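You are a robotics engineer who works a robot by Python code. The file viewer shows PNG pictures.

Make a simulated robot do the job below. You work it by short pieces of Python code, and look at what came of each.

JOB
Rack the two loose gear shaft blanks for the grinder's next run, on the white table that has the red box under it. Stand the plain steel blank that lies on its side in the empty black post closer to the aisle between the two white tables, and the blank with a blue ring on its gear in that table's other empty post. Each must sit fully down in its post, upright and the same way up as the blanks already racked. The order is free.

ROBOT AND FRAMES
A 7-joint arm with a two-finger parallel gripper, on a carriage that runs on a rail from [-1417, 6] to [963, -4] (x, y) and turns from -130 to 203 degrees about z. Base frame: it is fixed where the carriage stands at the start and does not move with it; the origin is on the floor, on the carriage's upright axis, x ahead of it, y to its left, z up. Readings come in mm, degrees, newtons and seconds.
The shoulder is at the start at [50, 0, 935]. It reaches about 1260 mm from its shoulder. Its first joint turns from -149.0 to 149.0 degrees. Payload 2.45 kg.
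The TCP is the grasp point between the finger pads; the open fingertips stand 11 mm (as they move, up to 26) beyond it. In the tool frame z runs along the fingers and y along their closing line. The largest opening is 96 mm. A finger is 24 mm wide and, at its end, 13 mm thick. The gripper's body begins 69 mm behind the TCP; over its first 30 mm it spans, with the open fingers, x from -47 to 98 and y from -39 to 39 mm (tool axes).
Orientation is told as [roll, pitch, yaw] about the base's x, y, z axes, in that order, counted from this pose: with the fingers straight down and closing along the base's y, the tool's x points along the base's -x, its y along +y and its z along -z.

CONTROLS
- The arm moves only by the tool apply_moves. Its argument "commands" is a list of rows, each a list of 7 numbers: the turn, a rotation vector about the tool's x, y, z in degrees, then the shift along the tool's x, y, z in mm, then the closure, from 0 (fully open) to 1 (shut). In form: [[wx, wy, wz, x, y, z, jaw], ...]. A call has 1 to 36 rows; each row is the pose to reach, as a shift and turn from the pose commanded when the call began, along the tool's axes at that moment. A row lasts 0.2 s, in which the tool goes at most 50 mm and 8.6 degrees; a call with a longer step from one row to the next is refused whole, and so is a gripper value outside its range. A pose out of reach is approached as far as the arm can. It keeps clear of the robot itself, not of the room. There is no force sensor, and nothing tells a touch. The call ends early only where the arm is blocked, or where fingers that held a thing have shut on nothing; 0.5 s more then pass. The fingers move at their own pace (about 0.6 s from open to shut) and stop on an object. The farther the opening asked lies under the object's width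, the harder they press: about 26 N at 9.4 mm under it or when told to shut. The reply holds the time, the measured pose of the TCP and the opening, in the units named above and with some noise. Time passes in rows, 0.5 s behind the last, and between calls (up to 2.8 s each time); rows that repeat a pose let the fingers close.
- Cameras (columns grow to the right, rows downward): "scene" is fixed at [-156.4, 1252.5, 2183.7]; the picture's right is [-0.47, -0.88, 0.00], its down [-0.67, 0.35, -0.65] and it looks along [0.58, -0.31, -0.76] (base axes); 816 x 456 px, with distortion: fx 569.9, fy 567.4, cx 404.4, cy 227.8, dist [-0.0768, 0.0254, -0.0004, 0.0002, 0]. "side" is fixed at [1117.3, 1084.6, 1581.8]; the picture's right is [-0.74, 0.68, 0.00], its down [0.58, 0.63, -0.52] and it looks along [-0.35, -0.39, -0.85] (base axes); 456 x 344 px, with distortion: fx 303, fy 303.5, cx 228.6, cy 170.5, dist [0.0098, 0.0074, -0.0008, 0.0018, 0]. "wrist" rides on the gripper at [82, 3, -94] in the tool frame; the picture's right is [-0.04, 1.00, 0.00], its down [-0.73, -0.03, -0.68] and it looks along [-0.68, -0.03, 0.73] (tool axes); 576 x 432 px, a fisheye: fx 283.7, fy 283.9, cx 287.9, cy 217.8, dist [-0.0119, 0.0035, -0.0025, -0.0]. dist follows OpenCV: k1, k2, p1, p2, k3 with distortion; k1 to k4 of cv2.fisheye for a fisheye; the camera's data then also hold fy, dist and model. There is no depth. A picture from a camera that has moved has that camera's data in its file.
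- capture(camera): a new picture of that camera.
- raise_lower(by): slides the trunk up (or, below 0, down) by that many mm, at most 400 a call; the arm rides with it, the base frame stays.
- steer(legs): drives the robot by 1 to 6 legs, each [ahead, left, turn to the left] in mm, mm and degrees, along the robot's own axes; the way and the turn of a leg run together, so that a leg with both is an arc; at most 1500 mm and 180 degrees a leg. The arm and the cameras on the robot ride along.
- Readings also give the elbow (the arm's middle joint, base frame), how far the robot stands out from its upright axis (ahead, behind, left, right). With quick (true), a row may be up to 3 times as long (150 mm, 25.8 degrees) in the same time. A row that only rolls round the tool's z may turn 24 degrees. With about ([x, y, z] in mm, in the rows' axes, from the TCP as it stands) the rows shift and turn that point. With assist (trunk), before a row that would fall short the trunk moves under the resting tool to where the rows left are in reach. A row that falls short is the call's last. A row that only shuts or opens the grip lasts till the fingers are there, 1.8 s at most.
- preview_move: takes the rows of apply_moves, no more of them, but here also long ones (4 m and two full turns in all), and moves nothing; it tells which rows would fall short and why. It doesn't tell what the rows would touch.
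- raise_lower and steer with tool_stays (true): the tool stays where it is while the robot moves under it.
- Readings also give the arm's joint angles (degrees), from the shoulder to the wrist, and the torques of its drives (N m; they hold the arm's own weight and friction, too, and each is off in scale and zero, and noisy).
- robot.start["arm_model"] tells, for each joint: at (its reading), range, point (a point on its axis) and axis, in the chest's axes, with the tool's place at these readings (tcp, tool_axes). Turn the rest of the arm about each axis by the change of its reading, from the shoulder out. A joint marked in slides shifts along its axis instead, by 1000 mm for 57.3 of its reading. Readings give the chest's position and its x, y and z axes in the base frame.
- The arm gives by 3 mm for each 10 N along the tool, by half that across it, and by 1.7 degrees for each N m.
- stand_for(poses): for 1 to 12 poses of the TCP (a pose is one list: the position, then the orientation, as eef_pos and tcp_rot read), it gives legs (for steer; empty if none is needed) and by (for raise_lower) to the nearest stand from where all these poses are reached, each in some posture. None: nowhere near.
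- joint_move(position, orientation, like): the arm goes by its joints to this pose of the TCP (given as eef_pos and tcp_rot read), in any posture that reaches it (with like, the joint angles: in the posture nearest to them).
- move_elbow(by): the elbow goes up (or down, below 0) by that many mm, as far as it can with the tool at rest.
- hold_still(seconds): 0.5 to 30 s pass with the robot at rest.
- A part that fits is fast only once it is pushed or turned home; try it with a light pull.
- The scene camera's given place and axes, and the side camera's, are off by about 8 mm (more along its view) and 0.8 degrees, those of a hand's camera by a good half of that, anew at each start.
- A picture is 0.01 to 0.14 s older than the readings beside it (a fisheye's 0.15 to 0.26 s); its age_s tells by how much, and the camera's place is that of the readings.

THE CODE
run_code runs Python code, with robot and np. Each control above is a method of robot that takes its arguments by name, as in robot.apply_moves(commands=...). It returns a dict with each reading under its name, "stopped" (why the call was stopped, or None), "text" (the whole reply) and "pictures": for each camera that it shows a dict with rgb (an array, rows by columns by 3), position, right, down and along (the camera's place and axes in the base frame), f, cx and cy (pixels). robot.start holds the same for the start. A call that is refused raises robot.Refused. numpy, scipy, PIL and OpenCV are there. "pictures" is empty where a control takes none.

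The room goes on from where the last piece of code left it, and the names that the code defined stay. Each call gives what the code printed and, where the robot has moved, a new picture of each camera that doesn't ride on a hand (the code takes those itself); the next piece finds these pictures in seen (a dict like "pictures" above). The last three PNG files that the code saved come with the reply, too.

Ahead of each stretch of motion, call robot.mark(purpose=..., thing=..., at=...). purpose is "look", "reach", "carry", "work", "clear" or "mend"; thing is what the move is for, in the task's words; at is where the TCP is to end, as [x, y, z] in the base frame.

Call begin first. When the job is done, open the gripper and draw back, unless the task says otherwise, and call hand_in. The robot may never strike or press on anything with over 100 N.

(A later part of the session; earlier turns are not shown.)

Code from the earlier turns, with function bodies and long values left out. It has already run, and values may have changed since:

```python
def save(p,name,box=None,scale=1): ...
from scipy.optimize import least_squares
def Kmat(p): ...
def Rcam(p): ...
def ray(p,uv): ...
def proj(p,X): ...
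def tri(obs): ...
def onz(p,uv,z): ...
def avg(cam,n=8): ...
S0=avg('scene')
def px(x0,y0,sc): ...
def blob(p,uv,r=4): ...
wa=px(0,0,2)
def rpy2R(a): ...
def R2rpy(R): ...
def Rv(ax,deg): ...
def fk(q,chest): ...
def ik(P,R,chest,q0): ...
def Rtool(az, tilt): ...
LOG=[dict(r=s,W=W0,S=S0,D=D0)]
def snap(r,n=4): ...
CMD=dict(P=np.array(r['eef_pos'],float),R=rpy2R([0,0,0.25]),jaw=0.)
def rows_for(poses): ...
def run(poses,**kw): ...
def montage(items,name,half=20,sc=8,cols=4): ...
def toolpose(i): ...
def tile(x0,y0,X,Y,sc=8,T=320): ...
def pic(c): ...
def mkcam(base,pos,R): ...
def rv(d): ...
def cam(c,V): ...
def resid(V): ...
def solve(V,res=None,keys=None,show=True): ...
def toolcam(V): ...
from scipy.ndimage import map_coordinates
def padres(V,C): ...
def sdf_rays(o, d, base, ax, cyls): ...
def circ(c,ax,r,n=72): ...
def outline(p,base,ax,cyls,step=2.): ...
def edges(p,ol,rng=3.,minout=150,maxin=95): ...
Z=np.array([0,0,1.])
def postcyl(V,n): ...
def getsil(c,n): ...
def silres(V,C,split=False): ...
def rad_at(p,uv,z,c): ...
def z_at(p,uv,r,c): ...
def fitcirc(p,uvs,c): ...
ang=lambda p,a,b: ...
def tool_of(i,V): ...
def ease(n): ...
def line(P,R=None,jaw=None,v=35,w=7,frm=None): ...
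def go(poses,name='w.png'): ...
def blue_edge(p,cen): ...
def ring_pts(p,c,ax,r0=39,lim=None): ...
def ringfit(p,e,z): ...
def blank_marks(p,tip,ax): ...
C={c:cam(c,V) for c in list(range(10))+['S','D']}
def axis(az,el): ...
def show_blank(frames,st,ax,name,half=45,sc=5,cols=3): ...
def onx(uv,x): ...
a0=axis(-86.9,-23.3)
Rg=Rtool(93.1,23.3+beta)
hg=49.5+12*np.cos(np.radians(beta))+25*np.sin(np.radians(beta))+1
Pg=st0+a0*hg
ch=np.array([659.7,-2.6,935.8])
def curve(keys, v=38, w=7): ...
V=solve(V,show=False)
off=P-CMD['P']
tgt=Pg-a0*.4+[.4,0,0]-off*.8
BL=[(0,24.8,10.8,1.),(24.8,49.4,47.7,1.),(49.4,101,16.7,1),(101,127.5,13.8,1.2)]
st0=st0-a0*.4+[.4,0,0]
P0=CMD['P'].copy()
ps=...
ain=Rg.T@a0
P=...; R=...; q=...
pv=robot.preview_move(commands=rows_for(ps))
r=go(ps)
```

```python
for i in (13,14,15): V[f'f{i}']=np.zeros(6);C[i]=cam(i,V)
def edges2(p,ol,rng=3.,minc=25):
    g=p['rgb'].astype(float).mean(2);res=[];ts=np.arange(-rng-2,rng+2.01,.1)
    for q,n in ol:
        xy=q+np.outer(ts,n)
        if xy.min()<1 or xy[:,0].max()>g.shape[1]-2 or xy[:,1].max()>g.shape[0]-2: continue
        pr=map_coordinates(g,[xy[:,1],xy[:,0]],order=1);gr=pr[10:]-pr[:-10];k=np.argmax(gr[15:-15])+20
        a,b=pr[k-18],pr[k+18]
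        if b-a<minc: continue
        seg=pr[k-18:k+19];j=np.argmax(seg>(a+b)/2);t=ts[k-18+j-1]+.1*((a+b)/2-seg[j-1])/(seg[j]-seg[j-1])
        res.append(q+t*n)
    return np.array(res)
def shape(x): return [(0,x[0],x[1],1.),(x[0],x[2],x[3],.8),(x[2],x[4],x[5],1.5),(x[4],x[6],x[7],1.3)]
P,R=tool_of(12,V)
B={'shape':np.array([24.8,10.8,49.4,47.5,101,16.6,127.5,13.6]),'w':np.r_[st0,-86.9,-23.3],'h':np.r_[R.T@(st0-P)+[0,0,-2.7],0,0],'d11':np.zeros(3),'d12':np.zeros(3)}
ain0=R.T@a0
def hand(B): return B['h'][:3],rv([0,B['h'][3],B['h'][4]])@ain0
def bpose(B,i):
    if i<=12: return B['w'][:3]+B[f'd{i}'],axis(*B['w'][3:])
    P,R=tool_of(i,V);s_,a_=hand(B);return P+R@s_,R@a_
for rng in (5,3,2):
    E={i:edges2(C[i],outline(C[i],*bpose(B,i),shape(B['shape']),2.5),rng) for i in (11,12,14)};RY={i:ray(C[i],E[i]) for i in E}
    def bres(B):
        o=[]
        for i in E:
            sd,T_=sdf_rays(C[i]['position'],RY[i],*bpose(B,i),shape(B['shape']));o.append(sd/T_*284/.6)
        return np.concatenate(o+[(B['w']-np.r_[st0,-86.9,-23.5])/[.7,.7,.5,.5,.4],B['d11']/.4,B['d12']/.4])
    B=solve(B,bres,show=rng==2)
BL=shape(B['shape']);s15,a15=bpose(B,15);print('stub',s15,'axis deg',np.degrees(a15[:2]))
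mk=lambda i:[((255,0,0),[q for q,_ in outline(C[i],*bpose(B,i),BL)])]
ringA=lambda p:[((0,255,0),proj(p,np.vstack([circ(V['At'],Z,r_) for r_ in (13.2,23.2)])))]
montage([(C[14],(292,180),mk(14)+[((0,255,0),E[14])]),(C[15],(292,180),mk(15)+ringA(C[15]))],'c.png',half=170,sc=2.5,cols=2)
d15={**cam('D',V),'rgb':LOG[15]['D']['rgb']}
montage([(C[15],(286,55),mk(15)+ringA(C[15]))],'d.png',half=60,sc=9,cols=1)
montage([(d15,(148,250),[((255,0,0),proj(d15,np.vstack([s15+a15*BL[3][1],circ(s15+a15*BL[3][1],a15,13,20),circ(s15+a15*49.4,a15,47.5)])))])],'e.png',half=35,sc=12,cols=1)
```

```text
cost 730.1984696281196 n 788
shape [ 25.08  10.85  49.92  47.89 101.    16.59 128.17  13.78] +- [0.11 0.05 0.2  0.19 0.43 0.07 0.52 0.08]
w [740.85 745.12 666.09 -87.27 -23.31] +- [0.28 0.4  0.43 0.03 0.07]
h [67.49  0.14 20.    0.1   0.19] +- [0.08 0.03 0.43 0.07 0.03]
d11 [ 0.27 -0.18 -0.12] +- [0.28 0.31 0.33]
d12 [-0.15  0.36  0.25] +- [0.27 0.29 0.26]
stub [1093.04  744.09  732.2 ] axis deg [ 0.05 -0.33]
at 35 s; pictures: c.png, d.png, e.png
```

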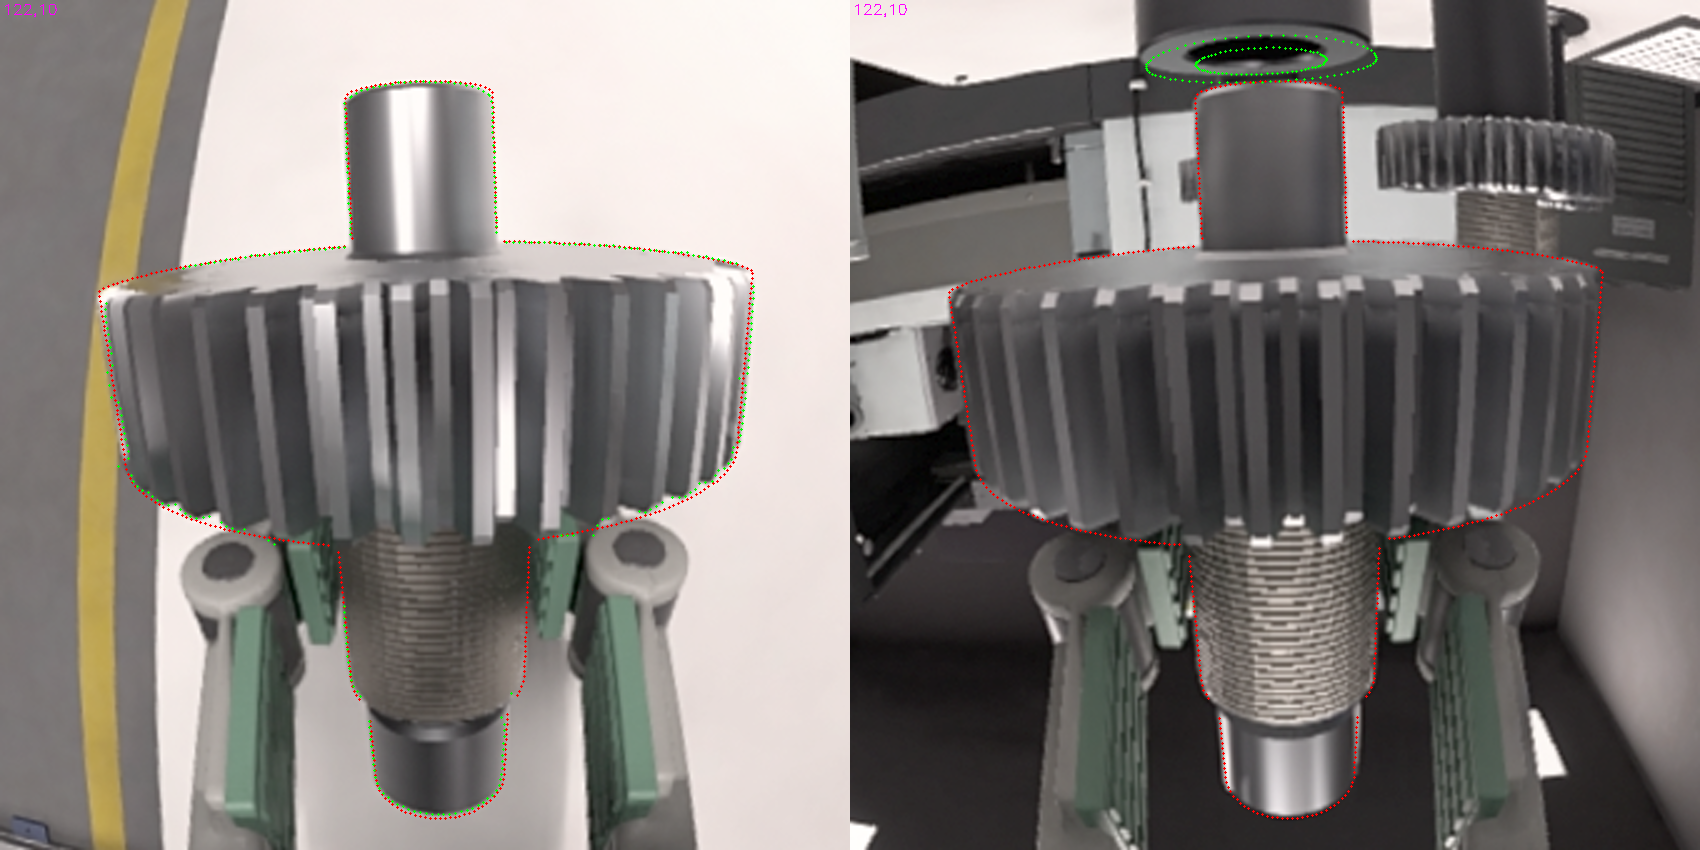

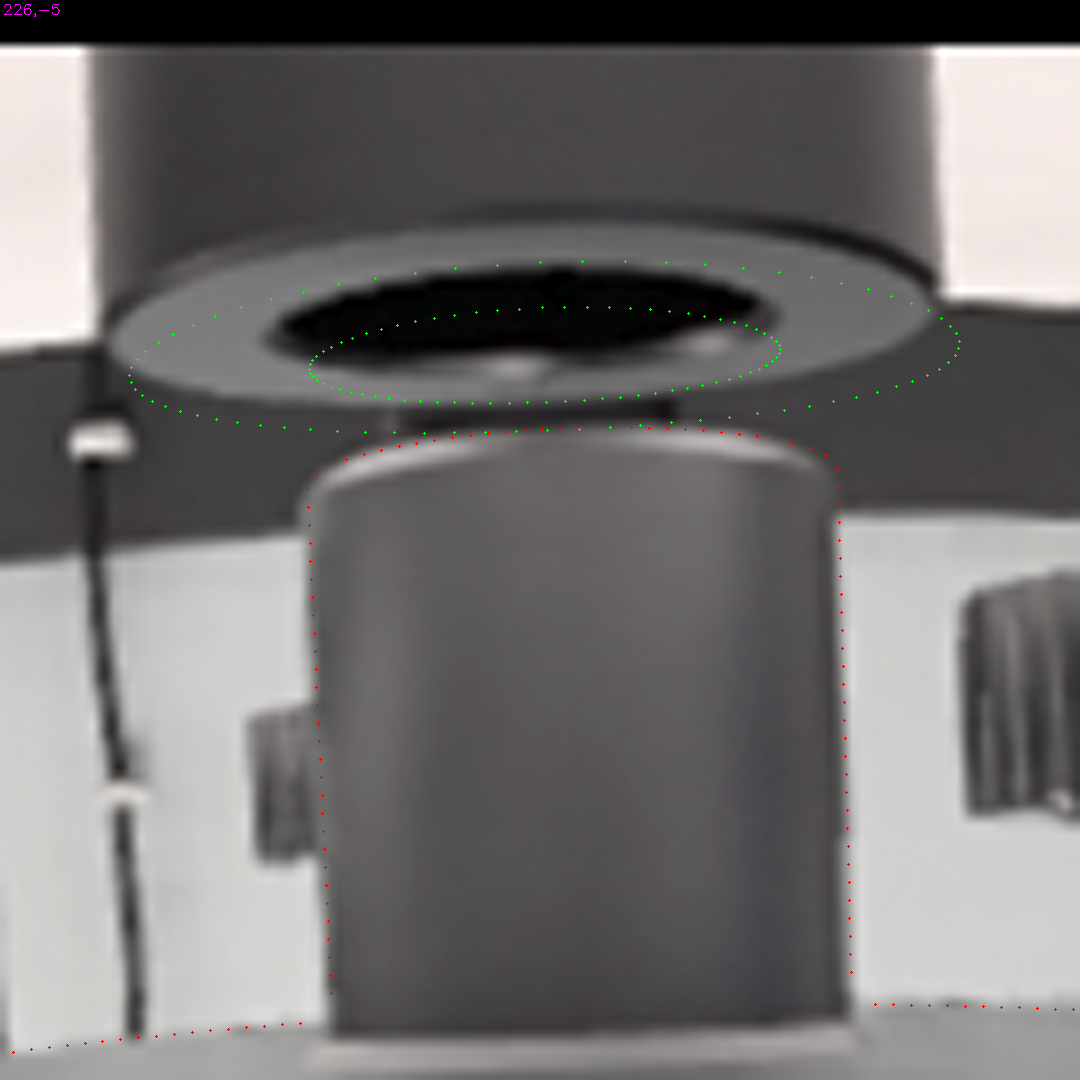

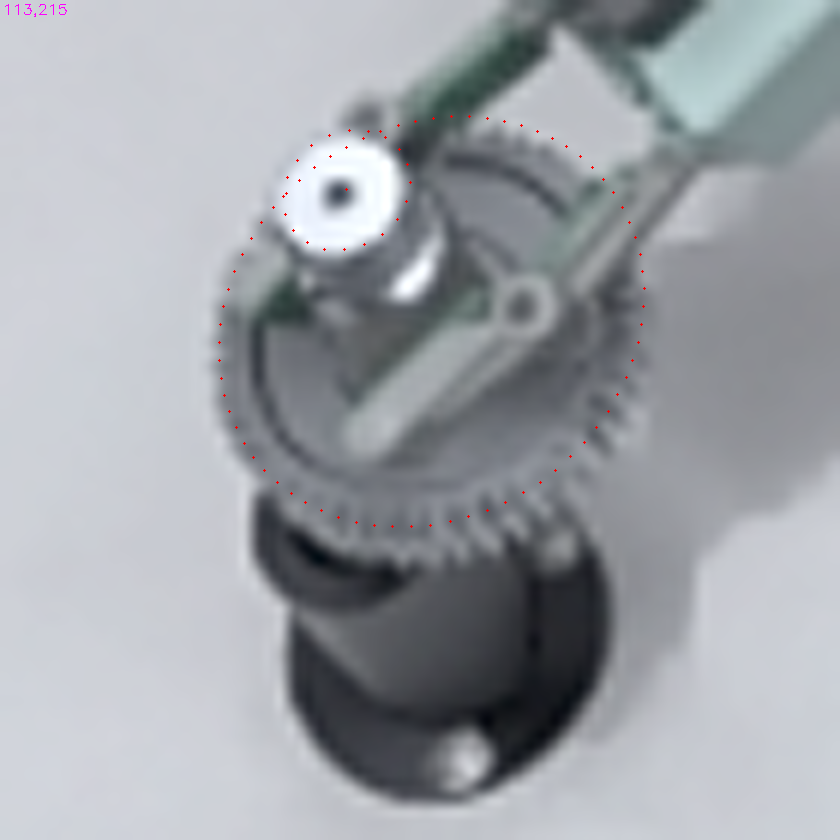

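```python
t9=px(226,-5,9)
rim=[t9(*u) for u in [(105,342),(942,302),(560,222),(520,405),(300,250),(800,244),(250,397),(800,372)]]
o=least_squares(lambda x:[(rad_at(C[15],u,x[2],x)-23.0)*(1 if k<2 else .2) for k,u in enumerate(rim)],V['At']);print(o.x,o.x-s15,o.fun)
print('side tip',onz(d15,px(113,215,12)(338,193),s15[2]+128.2)-(s15+a15*128.2))
dlt=np.array([38.8,-2.1,0]);P0=CMD['P'].copy();RA=CMD['R']
r=go([(P0+dlt*u+[0,0,dz],RA,1.) for u,dz in [(.2,0),(.55,-1.5),(.85,-4.5),(.98,-8),(1,-10.5),(1,-11)]])
V['f16']=np.zeros(6);C[16]=cam(16,V);s16,a16=bpose(B,16);print(s16,np.degrees(a16[:2]))
montage([(C[16],(286,55),mk(16)+[((0,255,0),proj(C[16],np.vstack([circ(s16-Z*4.5,Z,r_) for r_ in (13.2,23.2)])))])],'d.png',half=80,sc=7,cols=1)
d16={**cam('D',V),'rgb':LOG[16]['D']['rgb']};c_=np.r_[V['At'][:2],s16[2]]
montage([(d16,(148,250),[((0,255,0),proj(d16,np.vstack([c_+Z*BL[3][1],circ(c_+Z*BL[3][1],Z,13,20),circ(c_+Z*49.4,Z,47.5)])))])],'e.png',half=35,sc=12,cols=1)
```

```text
[1130.6   742.16  716.68] [ 37.56  -1.93 -15.52] [ 0.    0.03  0.02  0.13  0.01 -0.11 -0.07 -0.16]
side tip [ 1.74 -0.47  0.  ]
time_s: 36.5
eef_pos: [1135.9, 740.7, 792.2]
tcp_rot: [0.7, -72.1, -0.4]
opening: 32.2
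joint angles: [-73.3, 84.5, 8.6, 9.5, -72.9, -72.5, 90.5]
joint torques: [-1.29, 36.2, -7.53, -2.14, -4.1, 0.2, -0.1]
elbow: [900.9, 644.9, 868.9]
joints allow a turn about the tool's z of: [80.0, -260.0]
trunk travel left (down, up): [-440.0, 270.0]
robot x, y, heading: [660.0, -2.0, 0.3]
stands out: [514.0, 2288.0, 778.0, 219.0]
chest position: [660.2, -1.7, 934.4]
chest axes: [[1.0, 0.0046, -0.0007], [-0.0046, 1.0, -0.0011], [0.0007, 0.0011, 1.0]]
stopped None | err pos [ 1.1 -0.2 -0.8] rot [ 0.22 -0.1   0.27]
snap 16
[1133.3   741.74  722.  ] [ 0.02 -0.29]
at 37 s; pictures: scene, side, w.png, d.png, e.png
```

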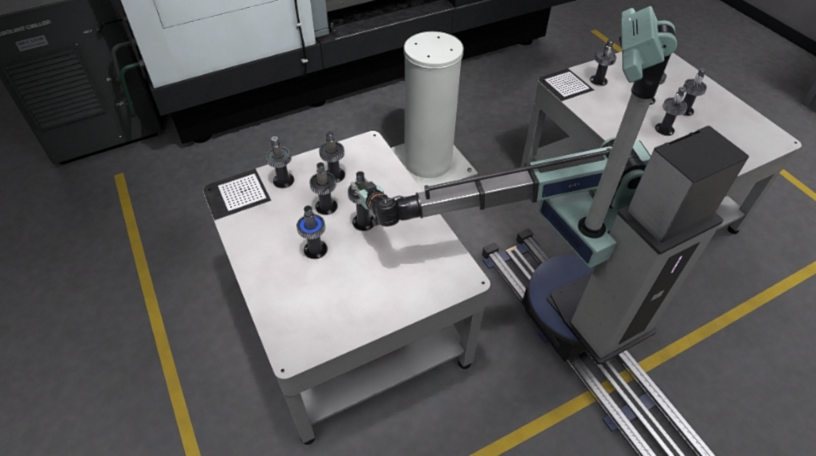

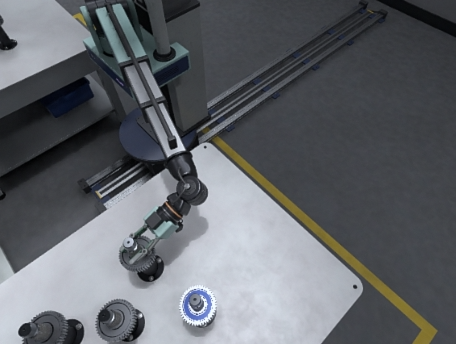

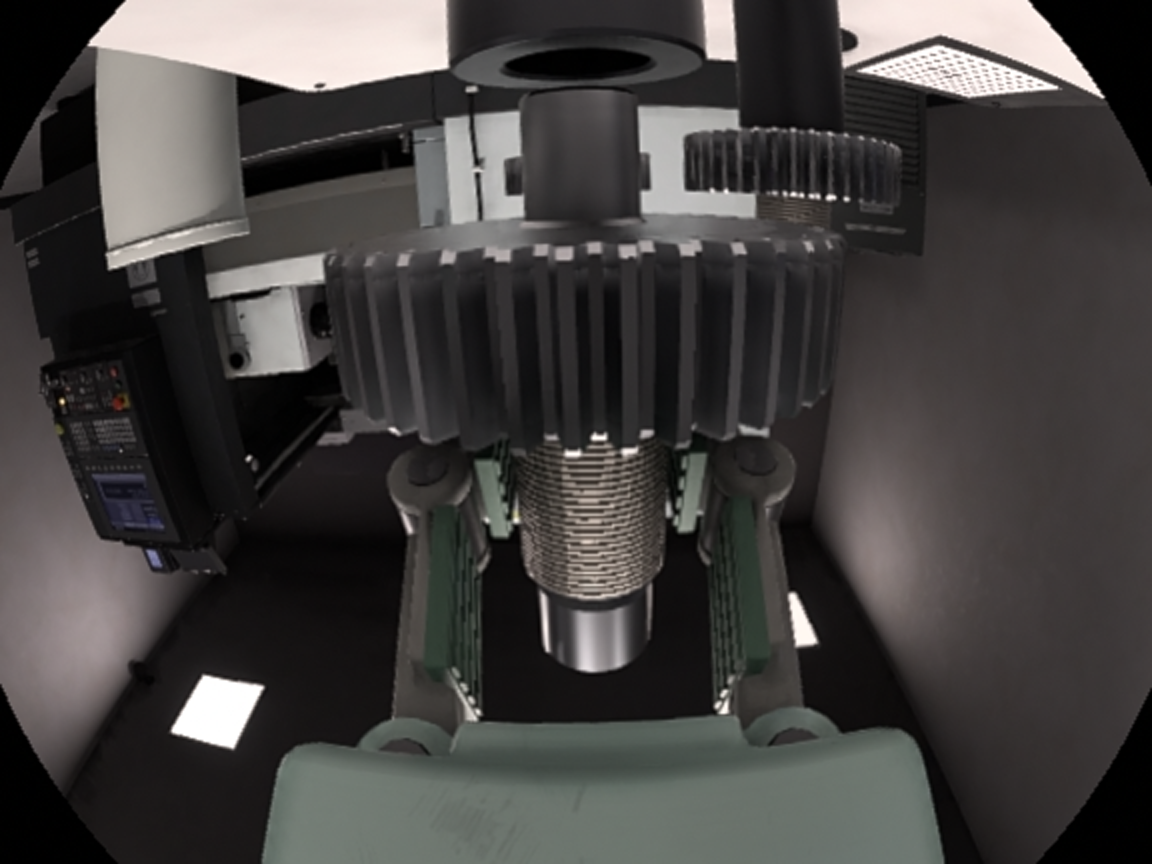

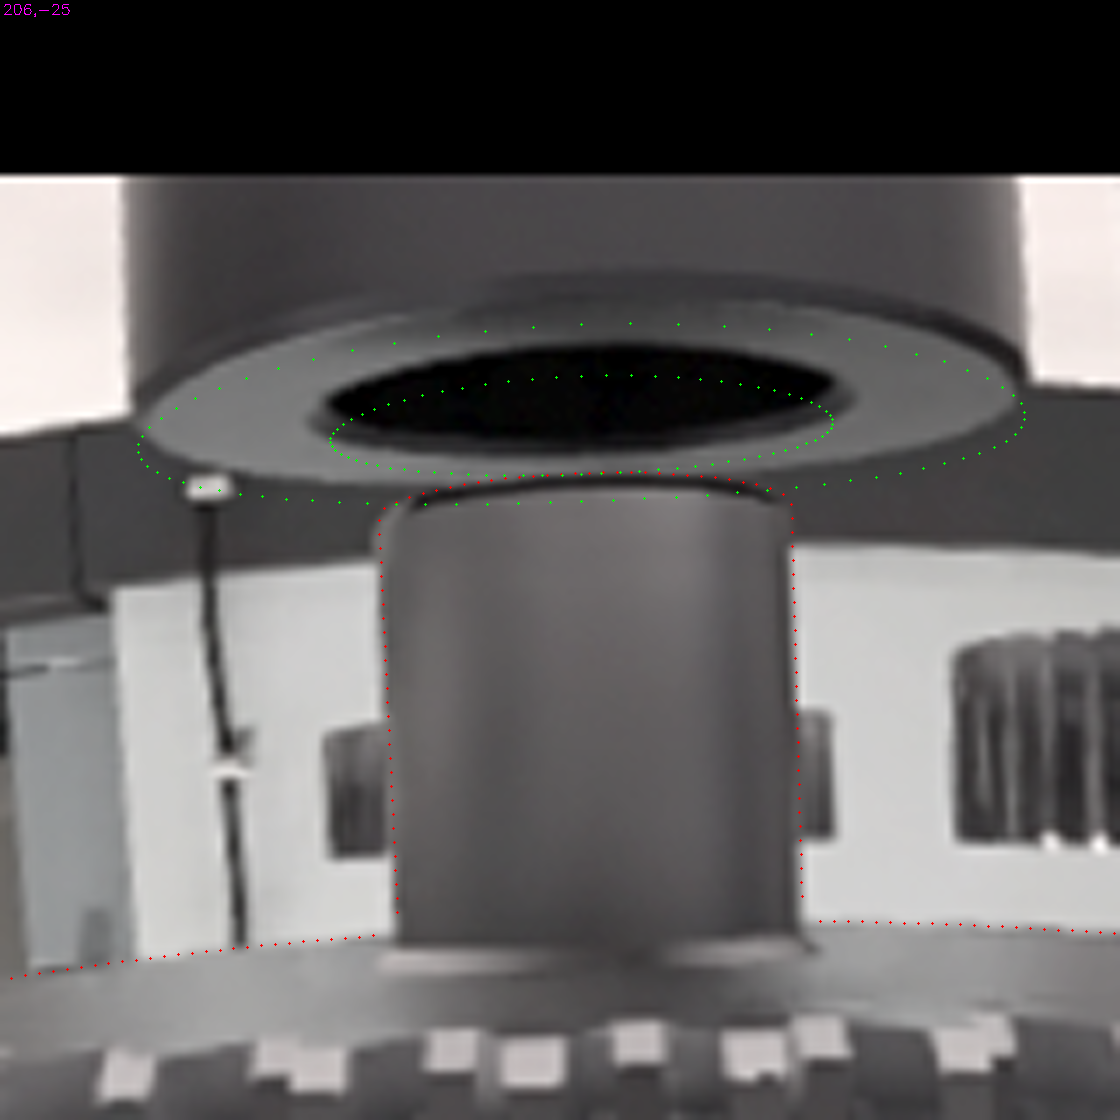

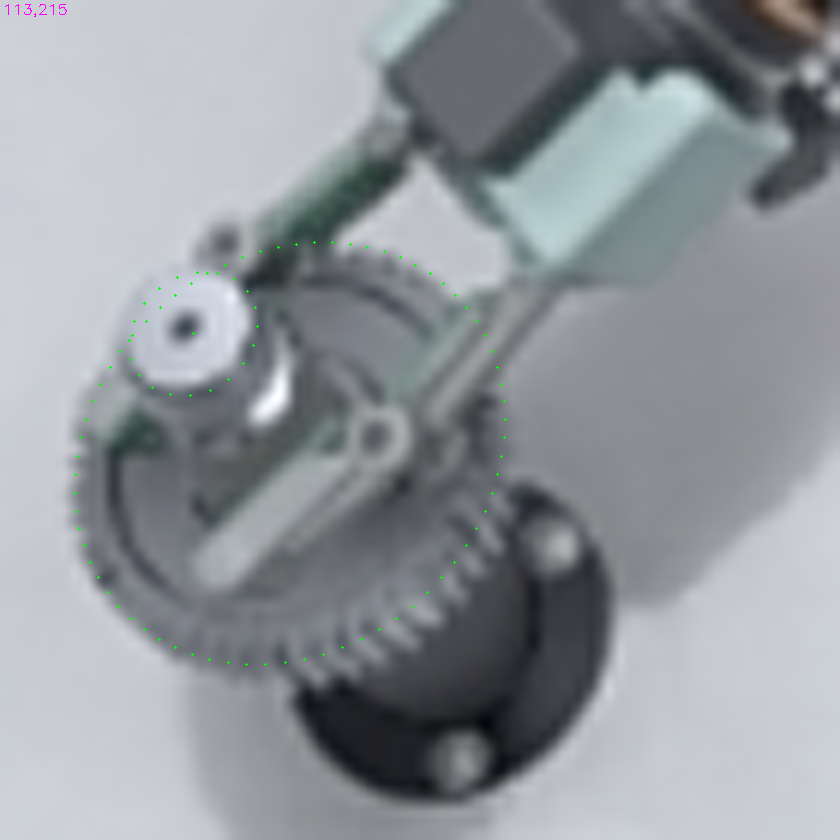

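```python
P0=CMD['P'].copy()
r=go([(P0+[dx,0,dz],RA,1.) for dx,dz in [(-.7,-2.5),(-.9,-6),(-.9,-9.5),(-.9,-11.5),(-.9,-12)]])
```

```text
time_s: 37.7
eef_pos: [1133.3, 741.7, 781.9]
tcp_rot: [0.6, -72.1, -0.3]
opening: 32.2
joint angles: [-73.4, 83.7, 8.6, 9.5, -73.1, -72.3, 91.3]
joint torques: [-0.71, 35.39, -8.65, -3.15, -4.18, 0.24, -0.08]
elbow: [898.2, 642.9, 861.3]
joints allow a turn about the tool's z of: [80.0, -260.0]
trunk travel left (down, up): [-440.0, 270.0]
robot x, y, heading: [660.0, -2.0, 0.3]
stands out: [514.0, 2288.0, 779.0, 218.0]
chest position: [660.2, -1.7, 934.4]
chest axes: [[1.0, 0.0046, -0.0007], [-0.0046, 1.0, -0.0011], [0.0007, 0.0011, 1.0]]
stopped None | err pos [-0.6  0.8  0.9] rot [ 0.18 -0.1   0.27]
snap 17
at 38 s; pictures: scene, side, w.png
```

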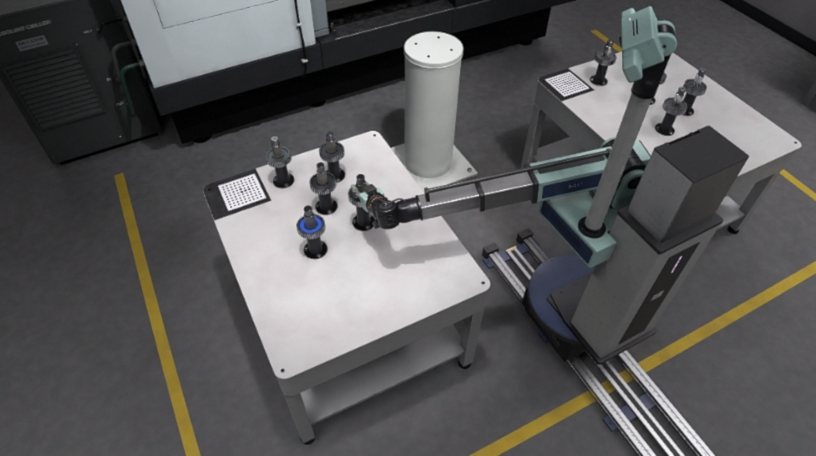

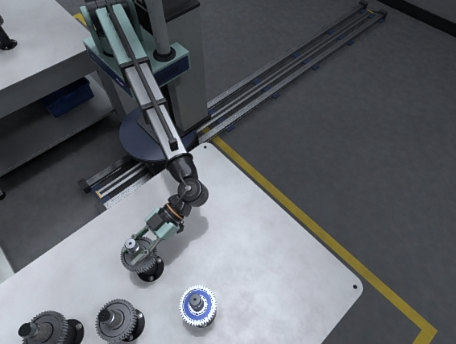

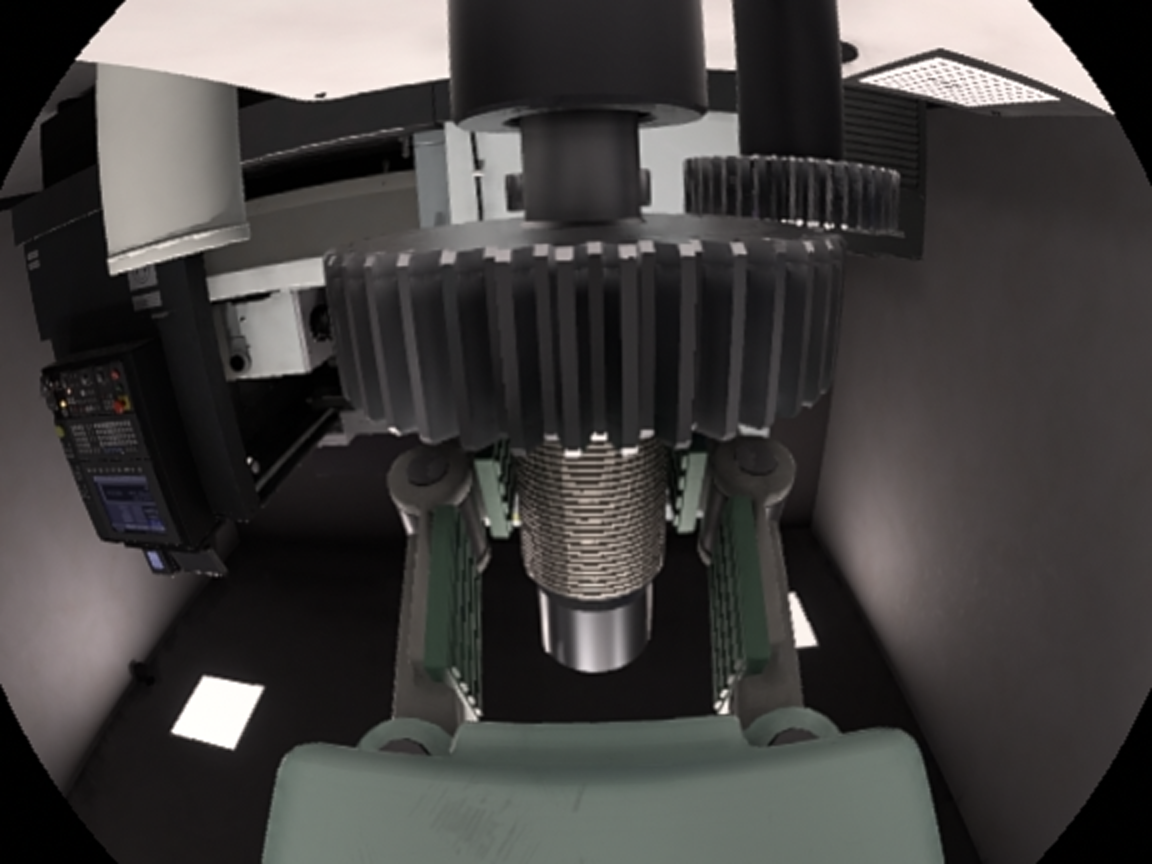

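```python
P0=CMD['P'].copy()
r=go([(P0+[0,0,dz],RA,1.) for dz in [-4,-10,-15.5,-19,-21,-22,-22.3]])
```

```text
time_s: 39.2
eef_pos: [1133.7, 740.5, 762.9]
tcp_rot: [0.3, -72.0, 0.0]
opening: 32.2
joint angles: [-73.4, 82.2, 8.7, 9.6, -73.7, -71.9, 92.6]
joint torques: [-1.26, 27.54, -10.1, -4.37, -2.14, -0.13, -0.03]
elbow: [897.8, 643.8, 843.0]
joints allow a turn about the tool's z of: [80.0, -260.0]
trunk travel left (down, up): [-440.0, 270.0]
robot x, y, heading: [660.1, -2.0, 0.3]
stands out: [514.0, 2288.0, 780.0, 219.0]
chest position: [660.0, -2.2, 934.6]
chest axes: [[1.0, 0.0046, -0.0004], [-0.0046, 1.0, -0.0005], [0.0004, 0.0005, 1.0]]
stopped None | err pos [-0.2 -0.4  4.2] rot [0.09 0.   0.29]
snap 18
at 39 s; pictures: scene, side, w.png
```

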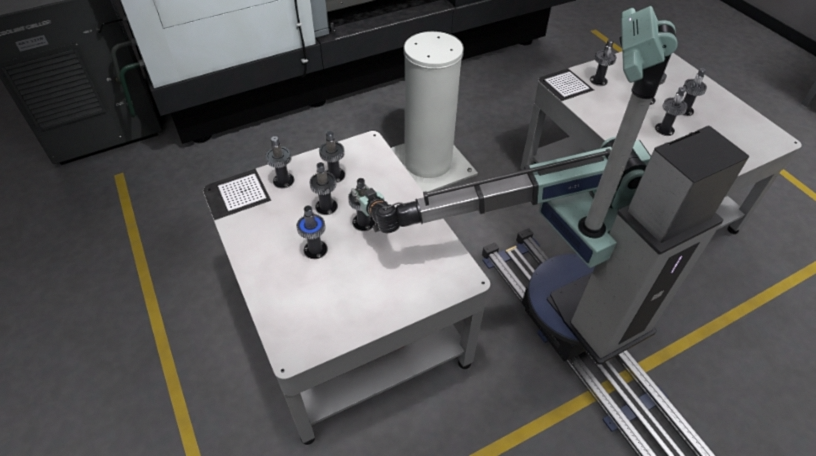

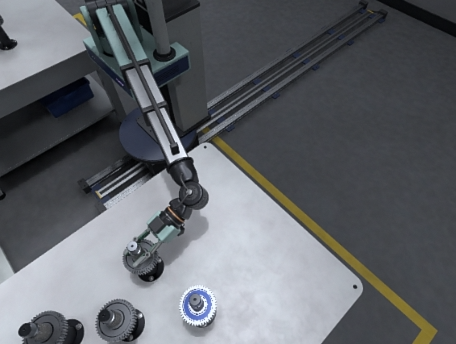

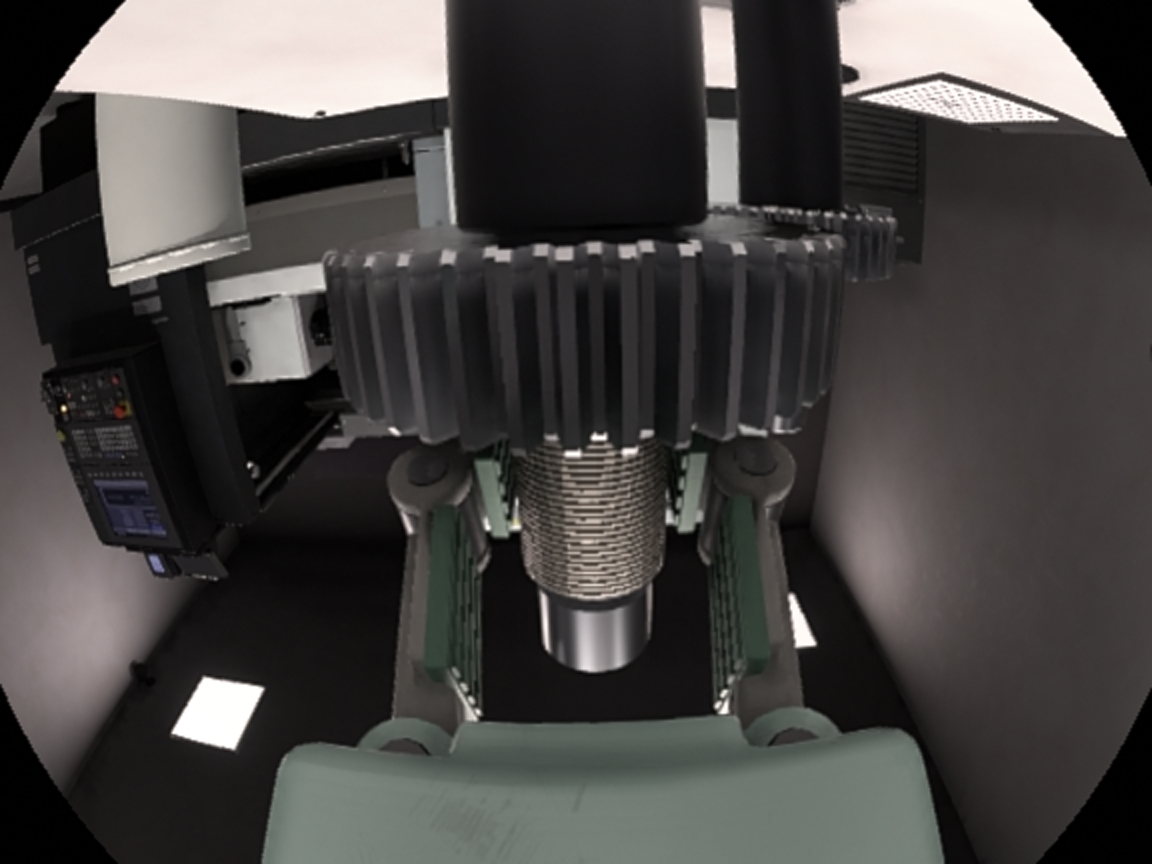

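```python
P0=CMD['P'].copy();zt=RA[:,2];P1=P0+[0,0,3];Pend=P1-zt*150+[0,0,45]
robot.mark(purpose='clear',thing='plain steel blank',at=[float(x) for x in Pend])
ps=[(P0+[0,0,1.5],RA,0.),(P1,RA,0.),(P1-zt*2+[0,0,1],RA,0.)]+[(P1-zt*d+[0,0,dz],RA,0.) for d,dz in [(10,3),(32,7),(65,15),(100,26),(130,37),(146,43.5),(150,45)]]
r=go(ps)
e=LOG[-1];i=len(LOG)-1;V[f'f{i}']=np.zeros(6);C[i]=cam(i,V)
Sx={**cam('S',V),'rgb':e['S']['rgb']};Dx={**cam('D',V),'rgb':e['D']['rgb']}
def seat(p): return [((0,255,0),[q for n in('At','Bt') for q,_ in outline(p,V[n]-Z*25,Z,BL[1:],3)])]
montage([(Sx,(325,195),seat(Sx)),(Dx,(155,285),seat(Dx))],'c.png',half=70,sc=6,cols=2)
df=np.abs(e['S']['rgb'].astype(float)-S0['rgb']).mean(2);save(np.clip(df*4,0,255).astype(np.uint8),'d.png',None,1.5)
```

```text
time_s: 42.5
eef_pos: [991.7, 739.5, 853.1]
tcp_rot: [-0.2, -72.1, 0.1]
opening: 95.6
joint angles: [-84.0, 88.8, 7.8, 8.6, -72.2, -84.3, 89.3]
joint torques: [-0.28, 21.85, -3.33, 1.63, -1.27, 0.34, -0.09]
elbow: [774.2, 641.1, 920.4]
joints allow a turn about the tool's z of: [80.0, -260.0]
trunk travel left (down, up): [-440.0, 270.0]
robot x, y, heading: [660.0, -2.0, 0.3]
stands out: [514.0, 2288.0, 811.0, 218.0]
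chest position: [660.0, -2.8, 935.4]
chest axes: [[1.0, 0.0046, 0.0], [-0.0046, 1.0, 0.0], [0.0, 0.0, 1.0]]
stopped None | err pos [ 0.46 -1.4   0.05] rot [-0.06 -0.1  -0.09]
snap 19
at 42 s; pictures: scene, side, w.png, c.png, d.png
```

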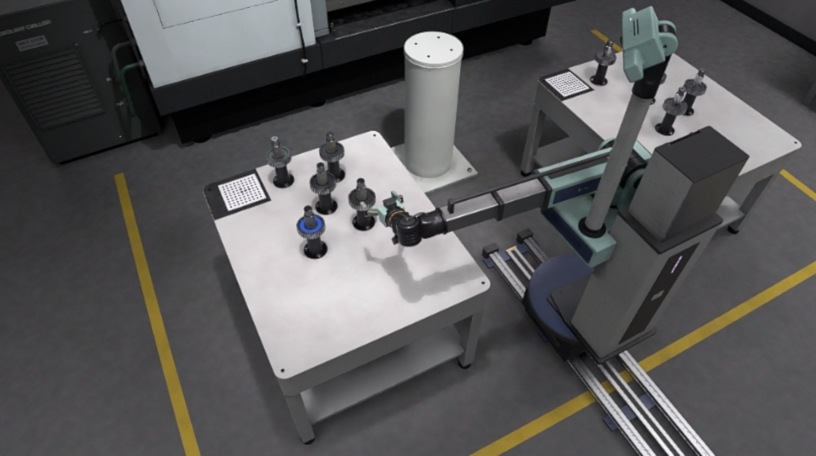

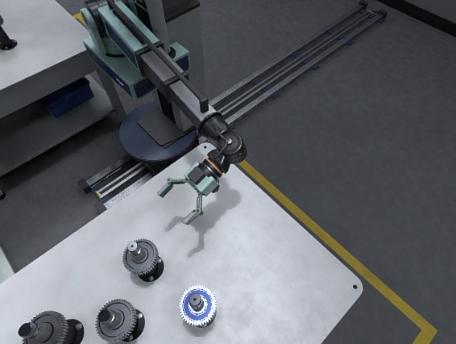

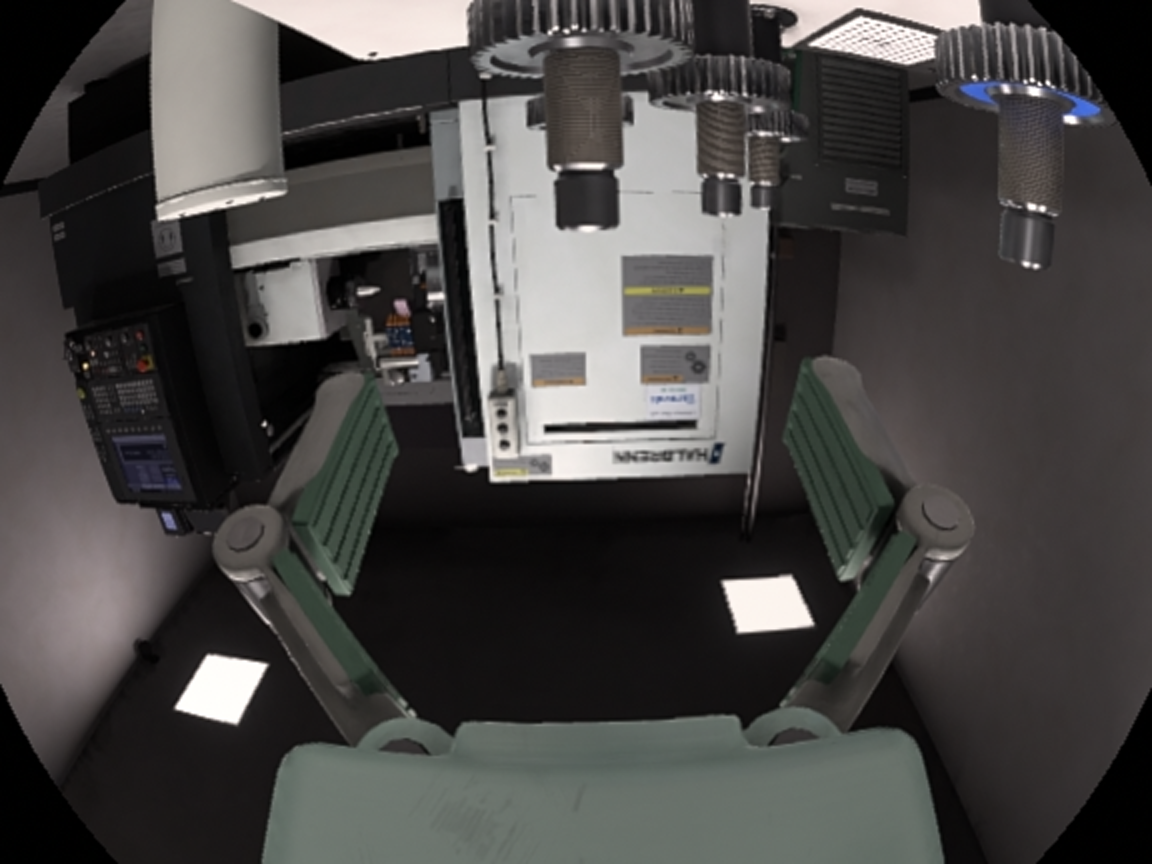

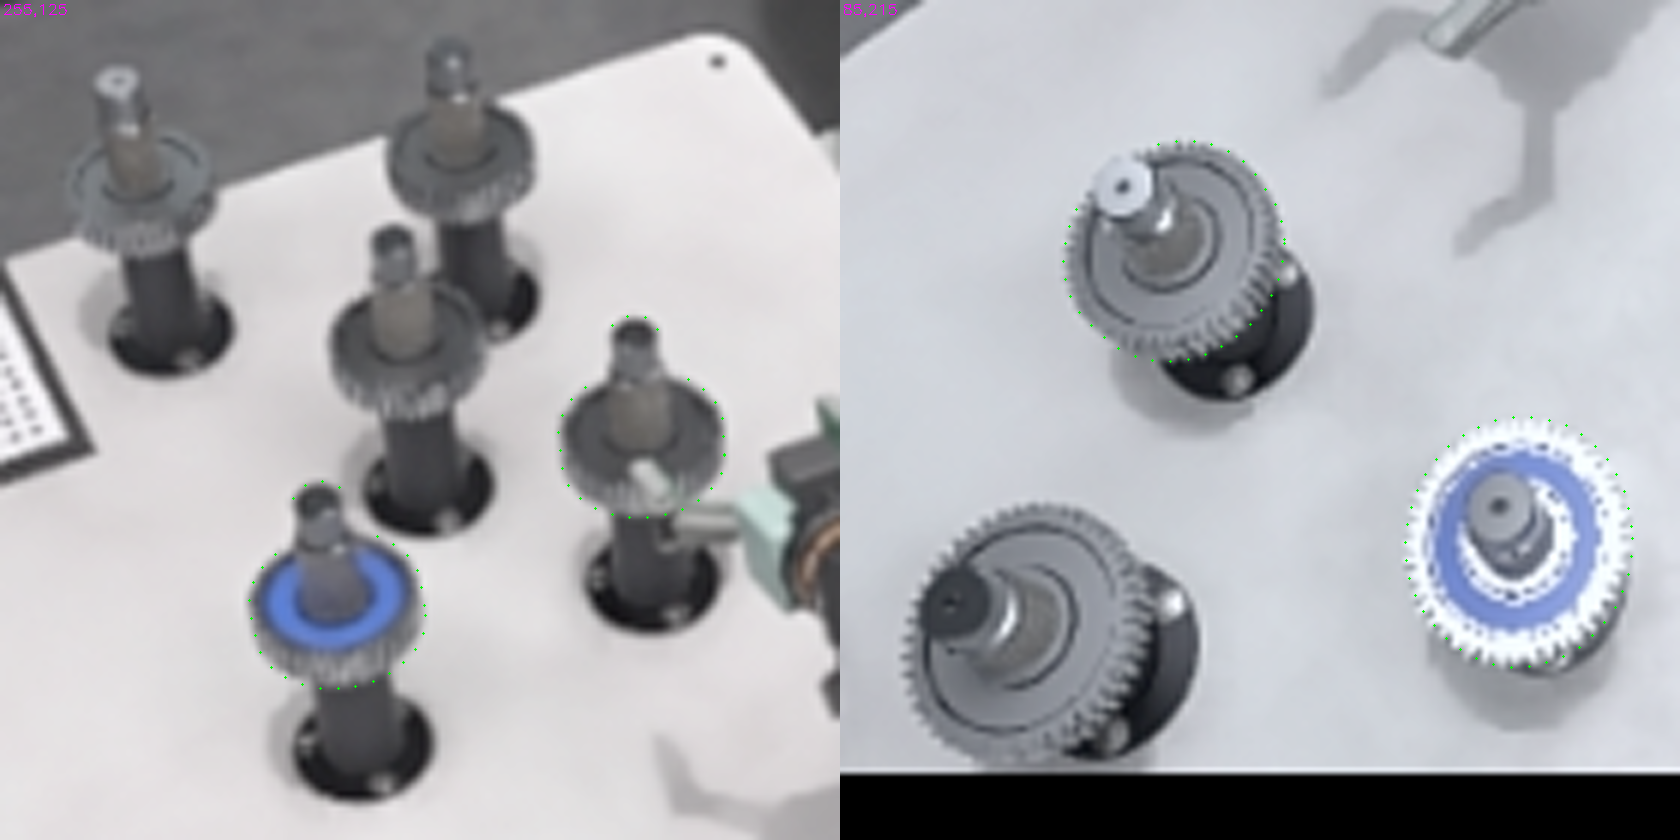

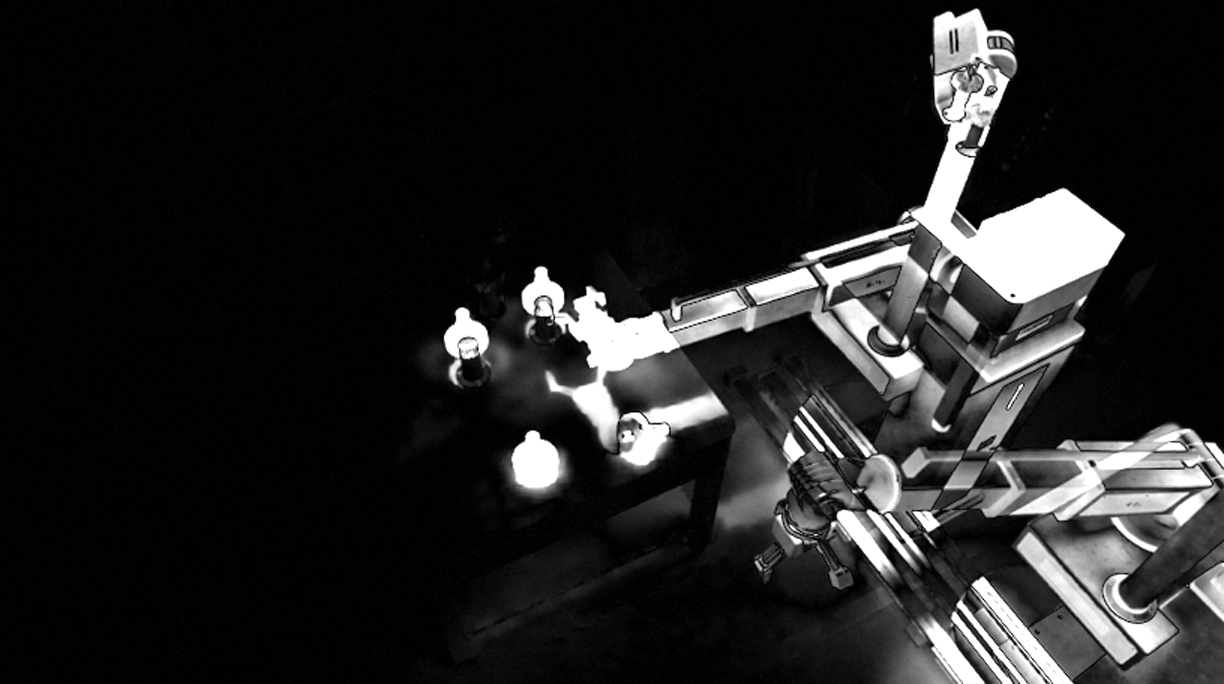

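```python
p=C[19]
for n,uv,c in [('plain',wa(588,230),V['At']),('blue',wa(1025,268),V['Bt']),('racked before',wa(722,216),V['Ct'])]:
    d=ray(p,uv);print(n,round(p['position'][2]+d[2]*np.linalg.norm((c-p['position'])[:2])/np.linalg.norm(d[:2]),1))
```

```text
plain 819.0
blue 820.1
racked before 819.0
at 42 s; pictures: none, as the robot has not moved
```

Request:
hand_in()

```text
Handed in.
```

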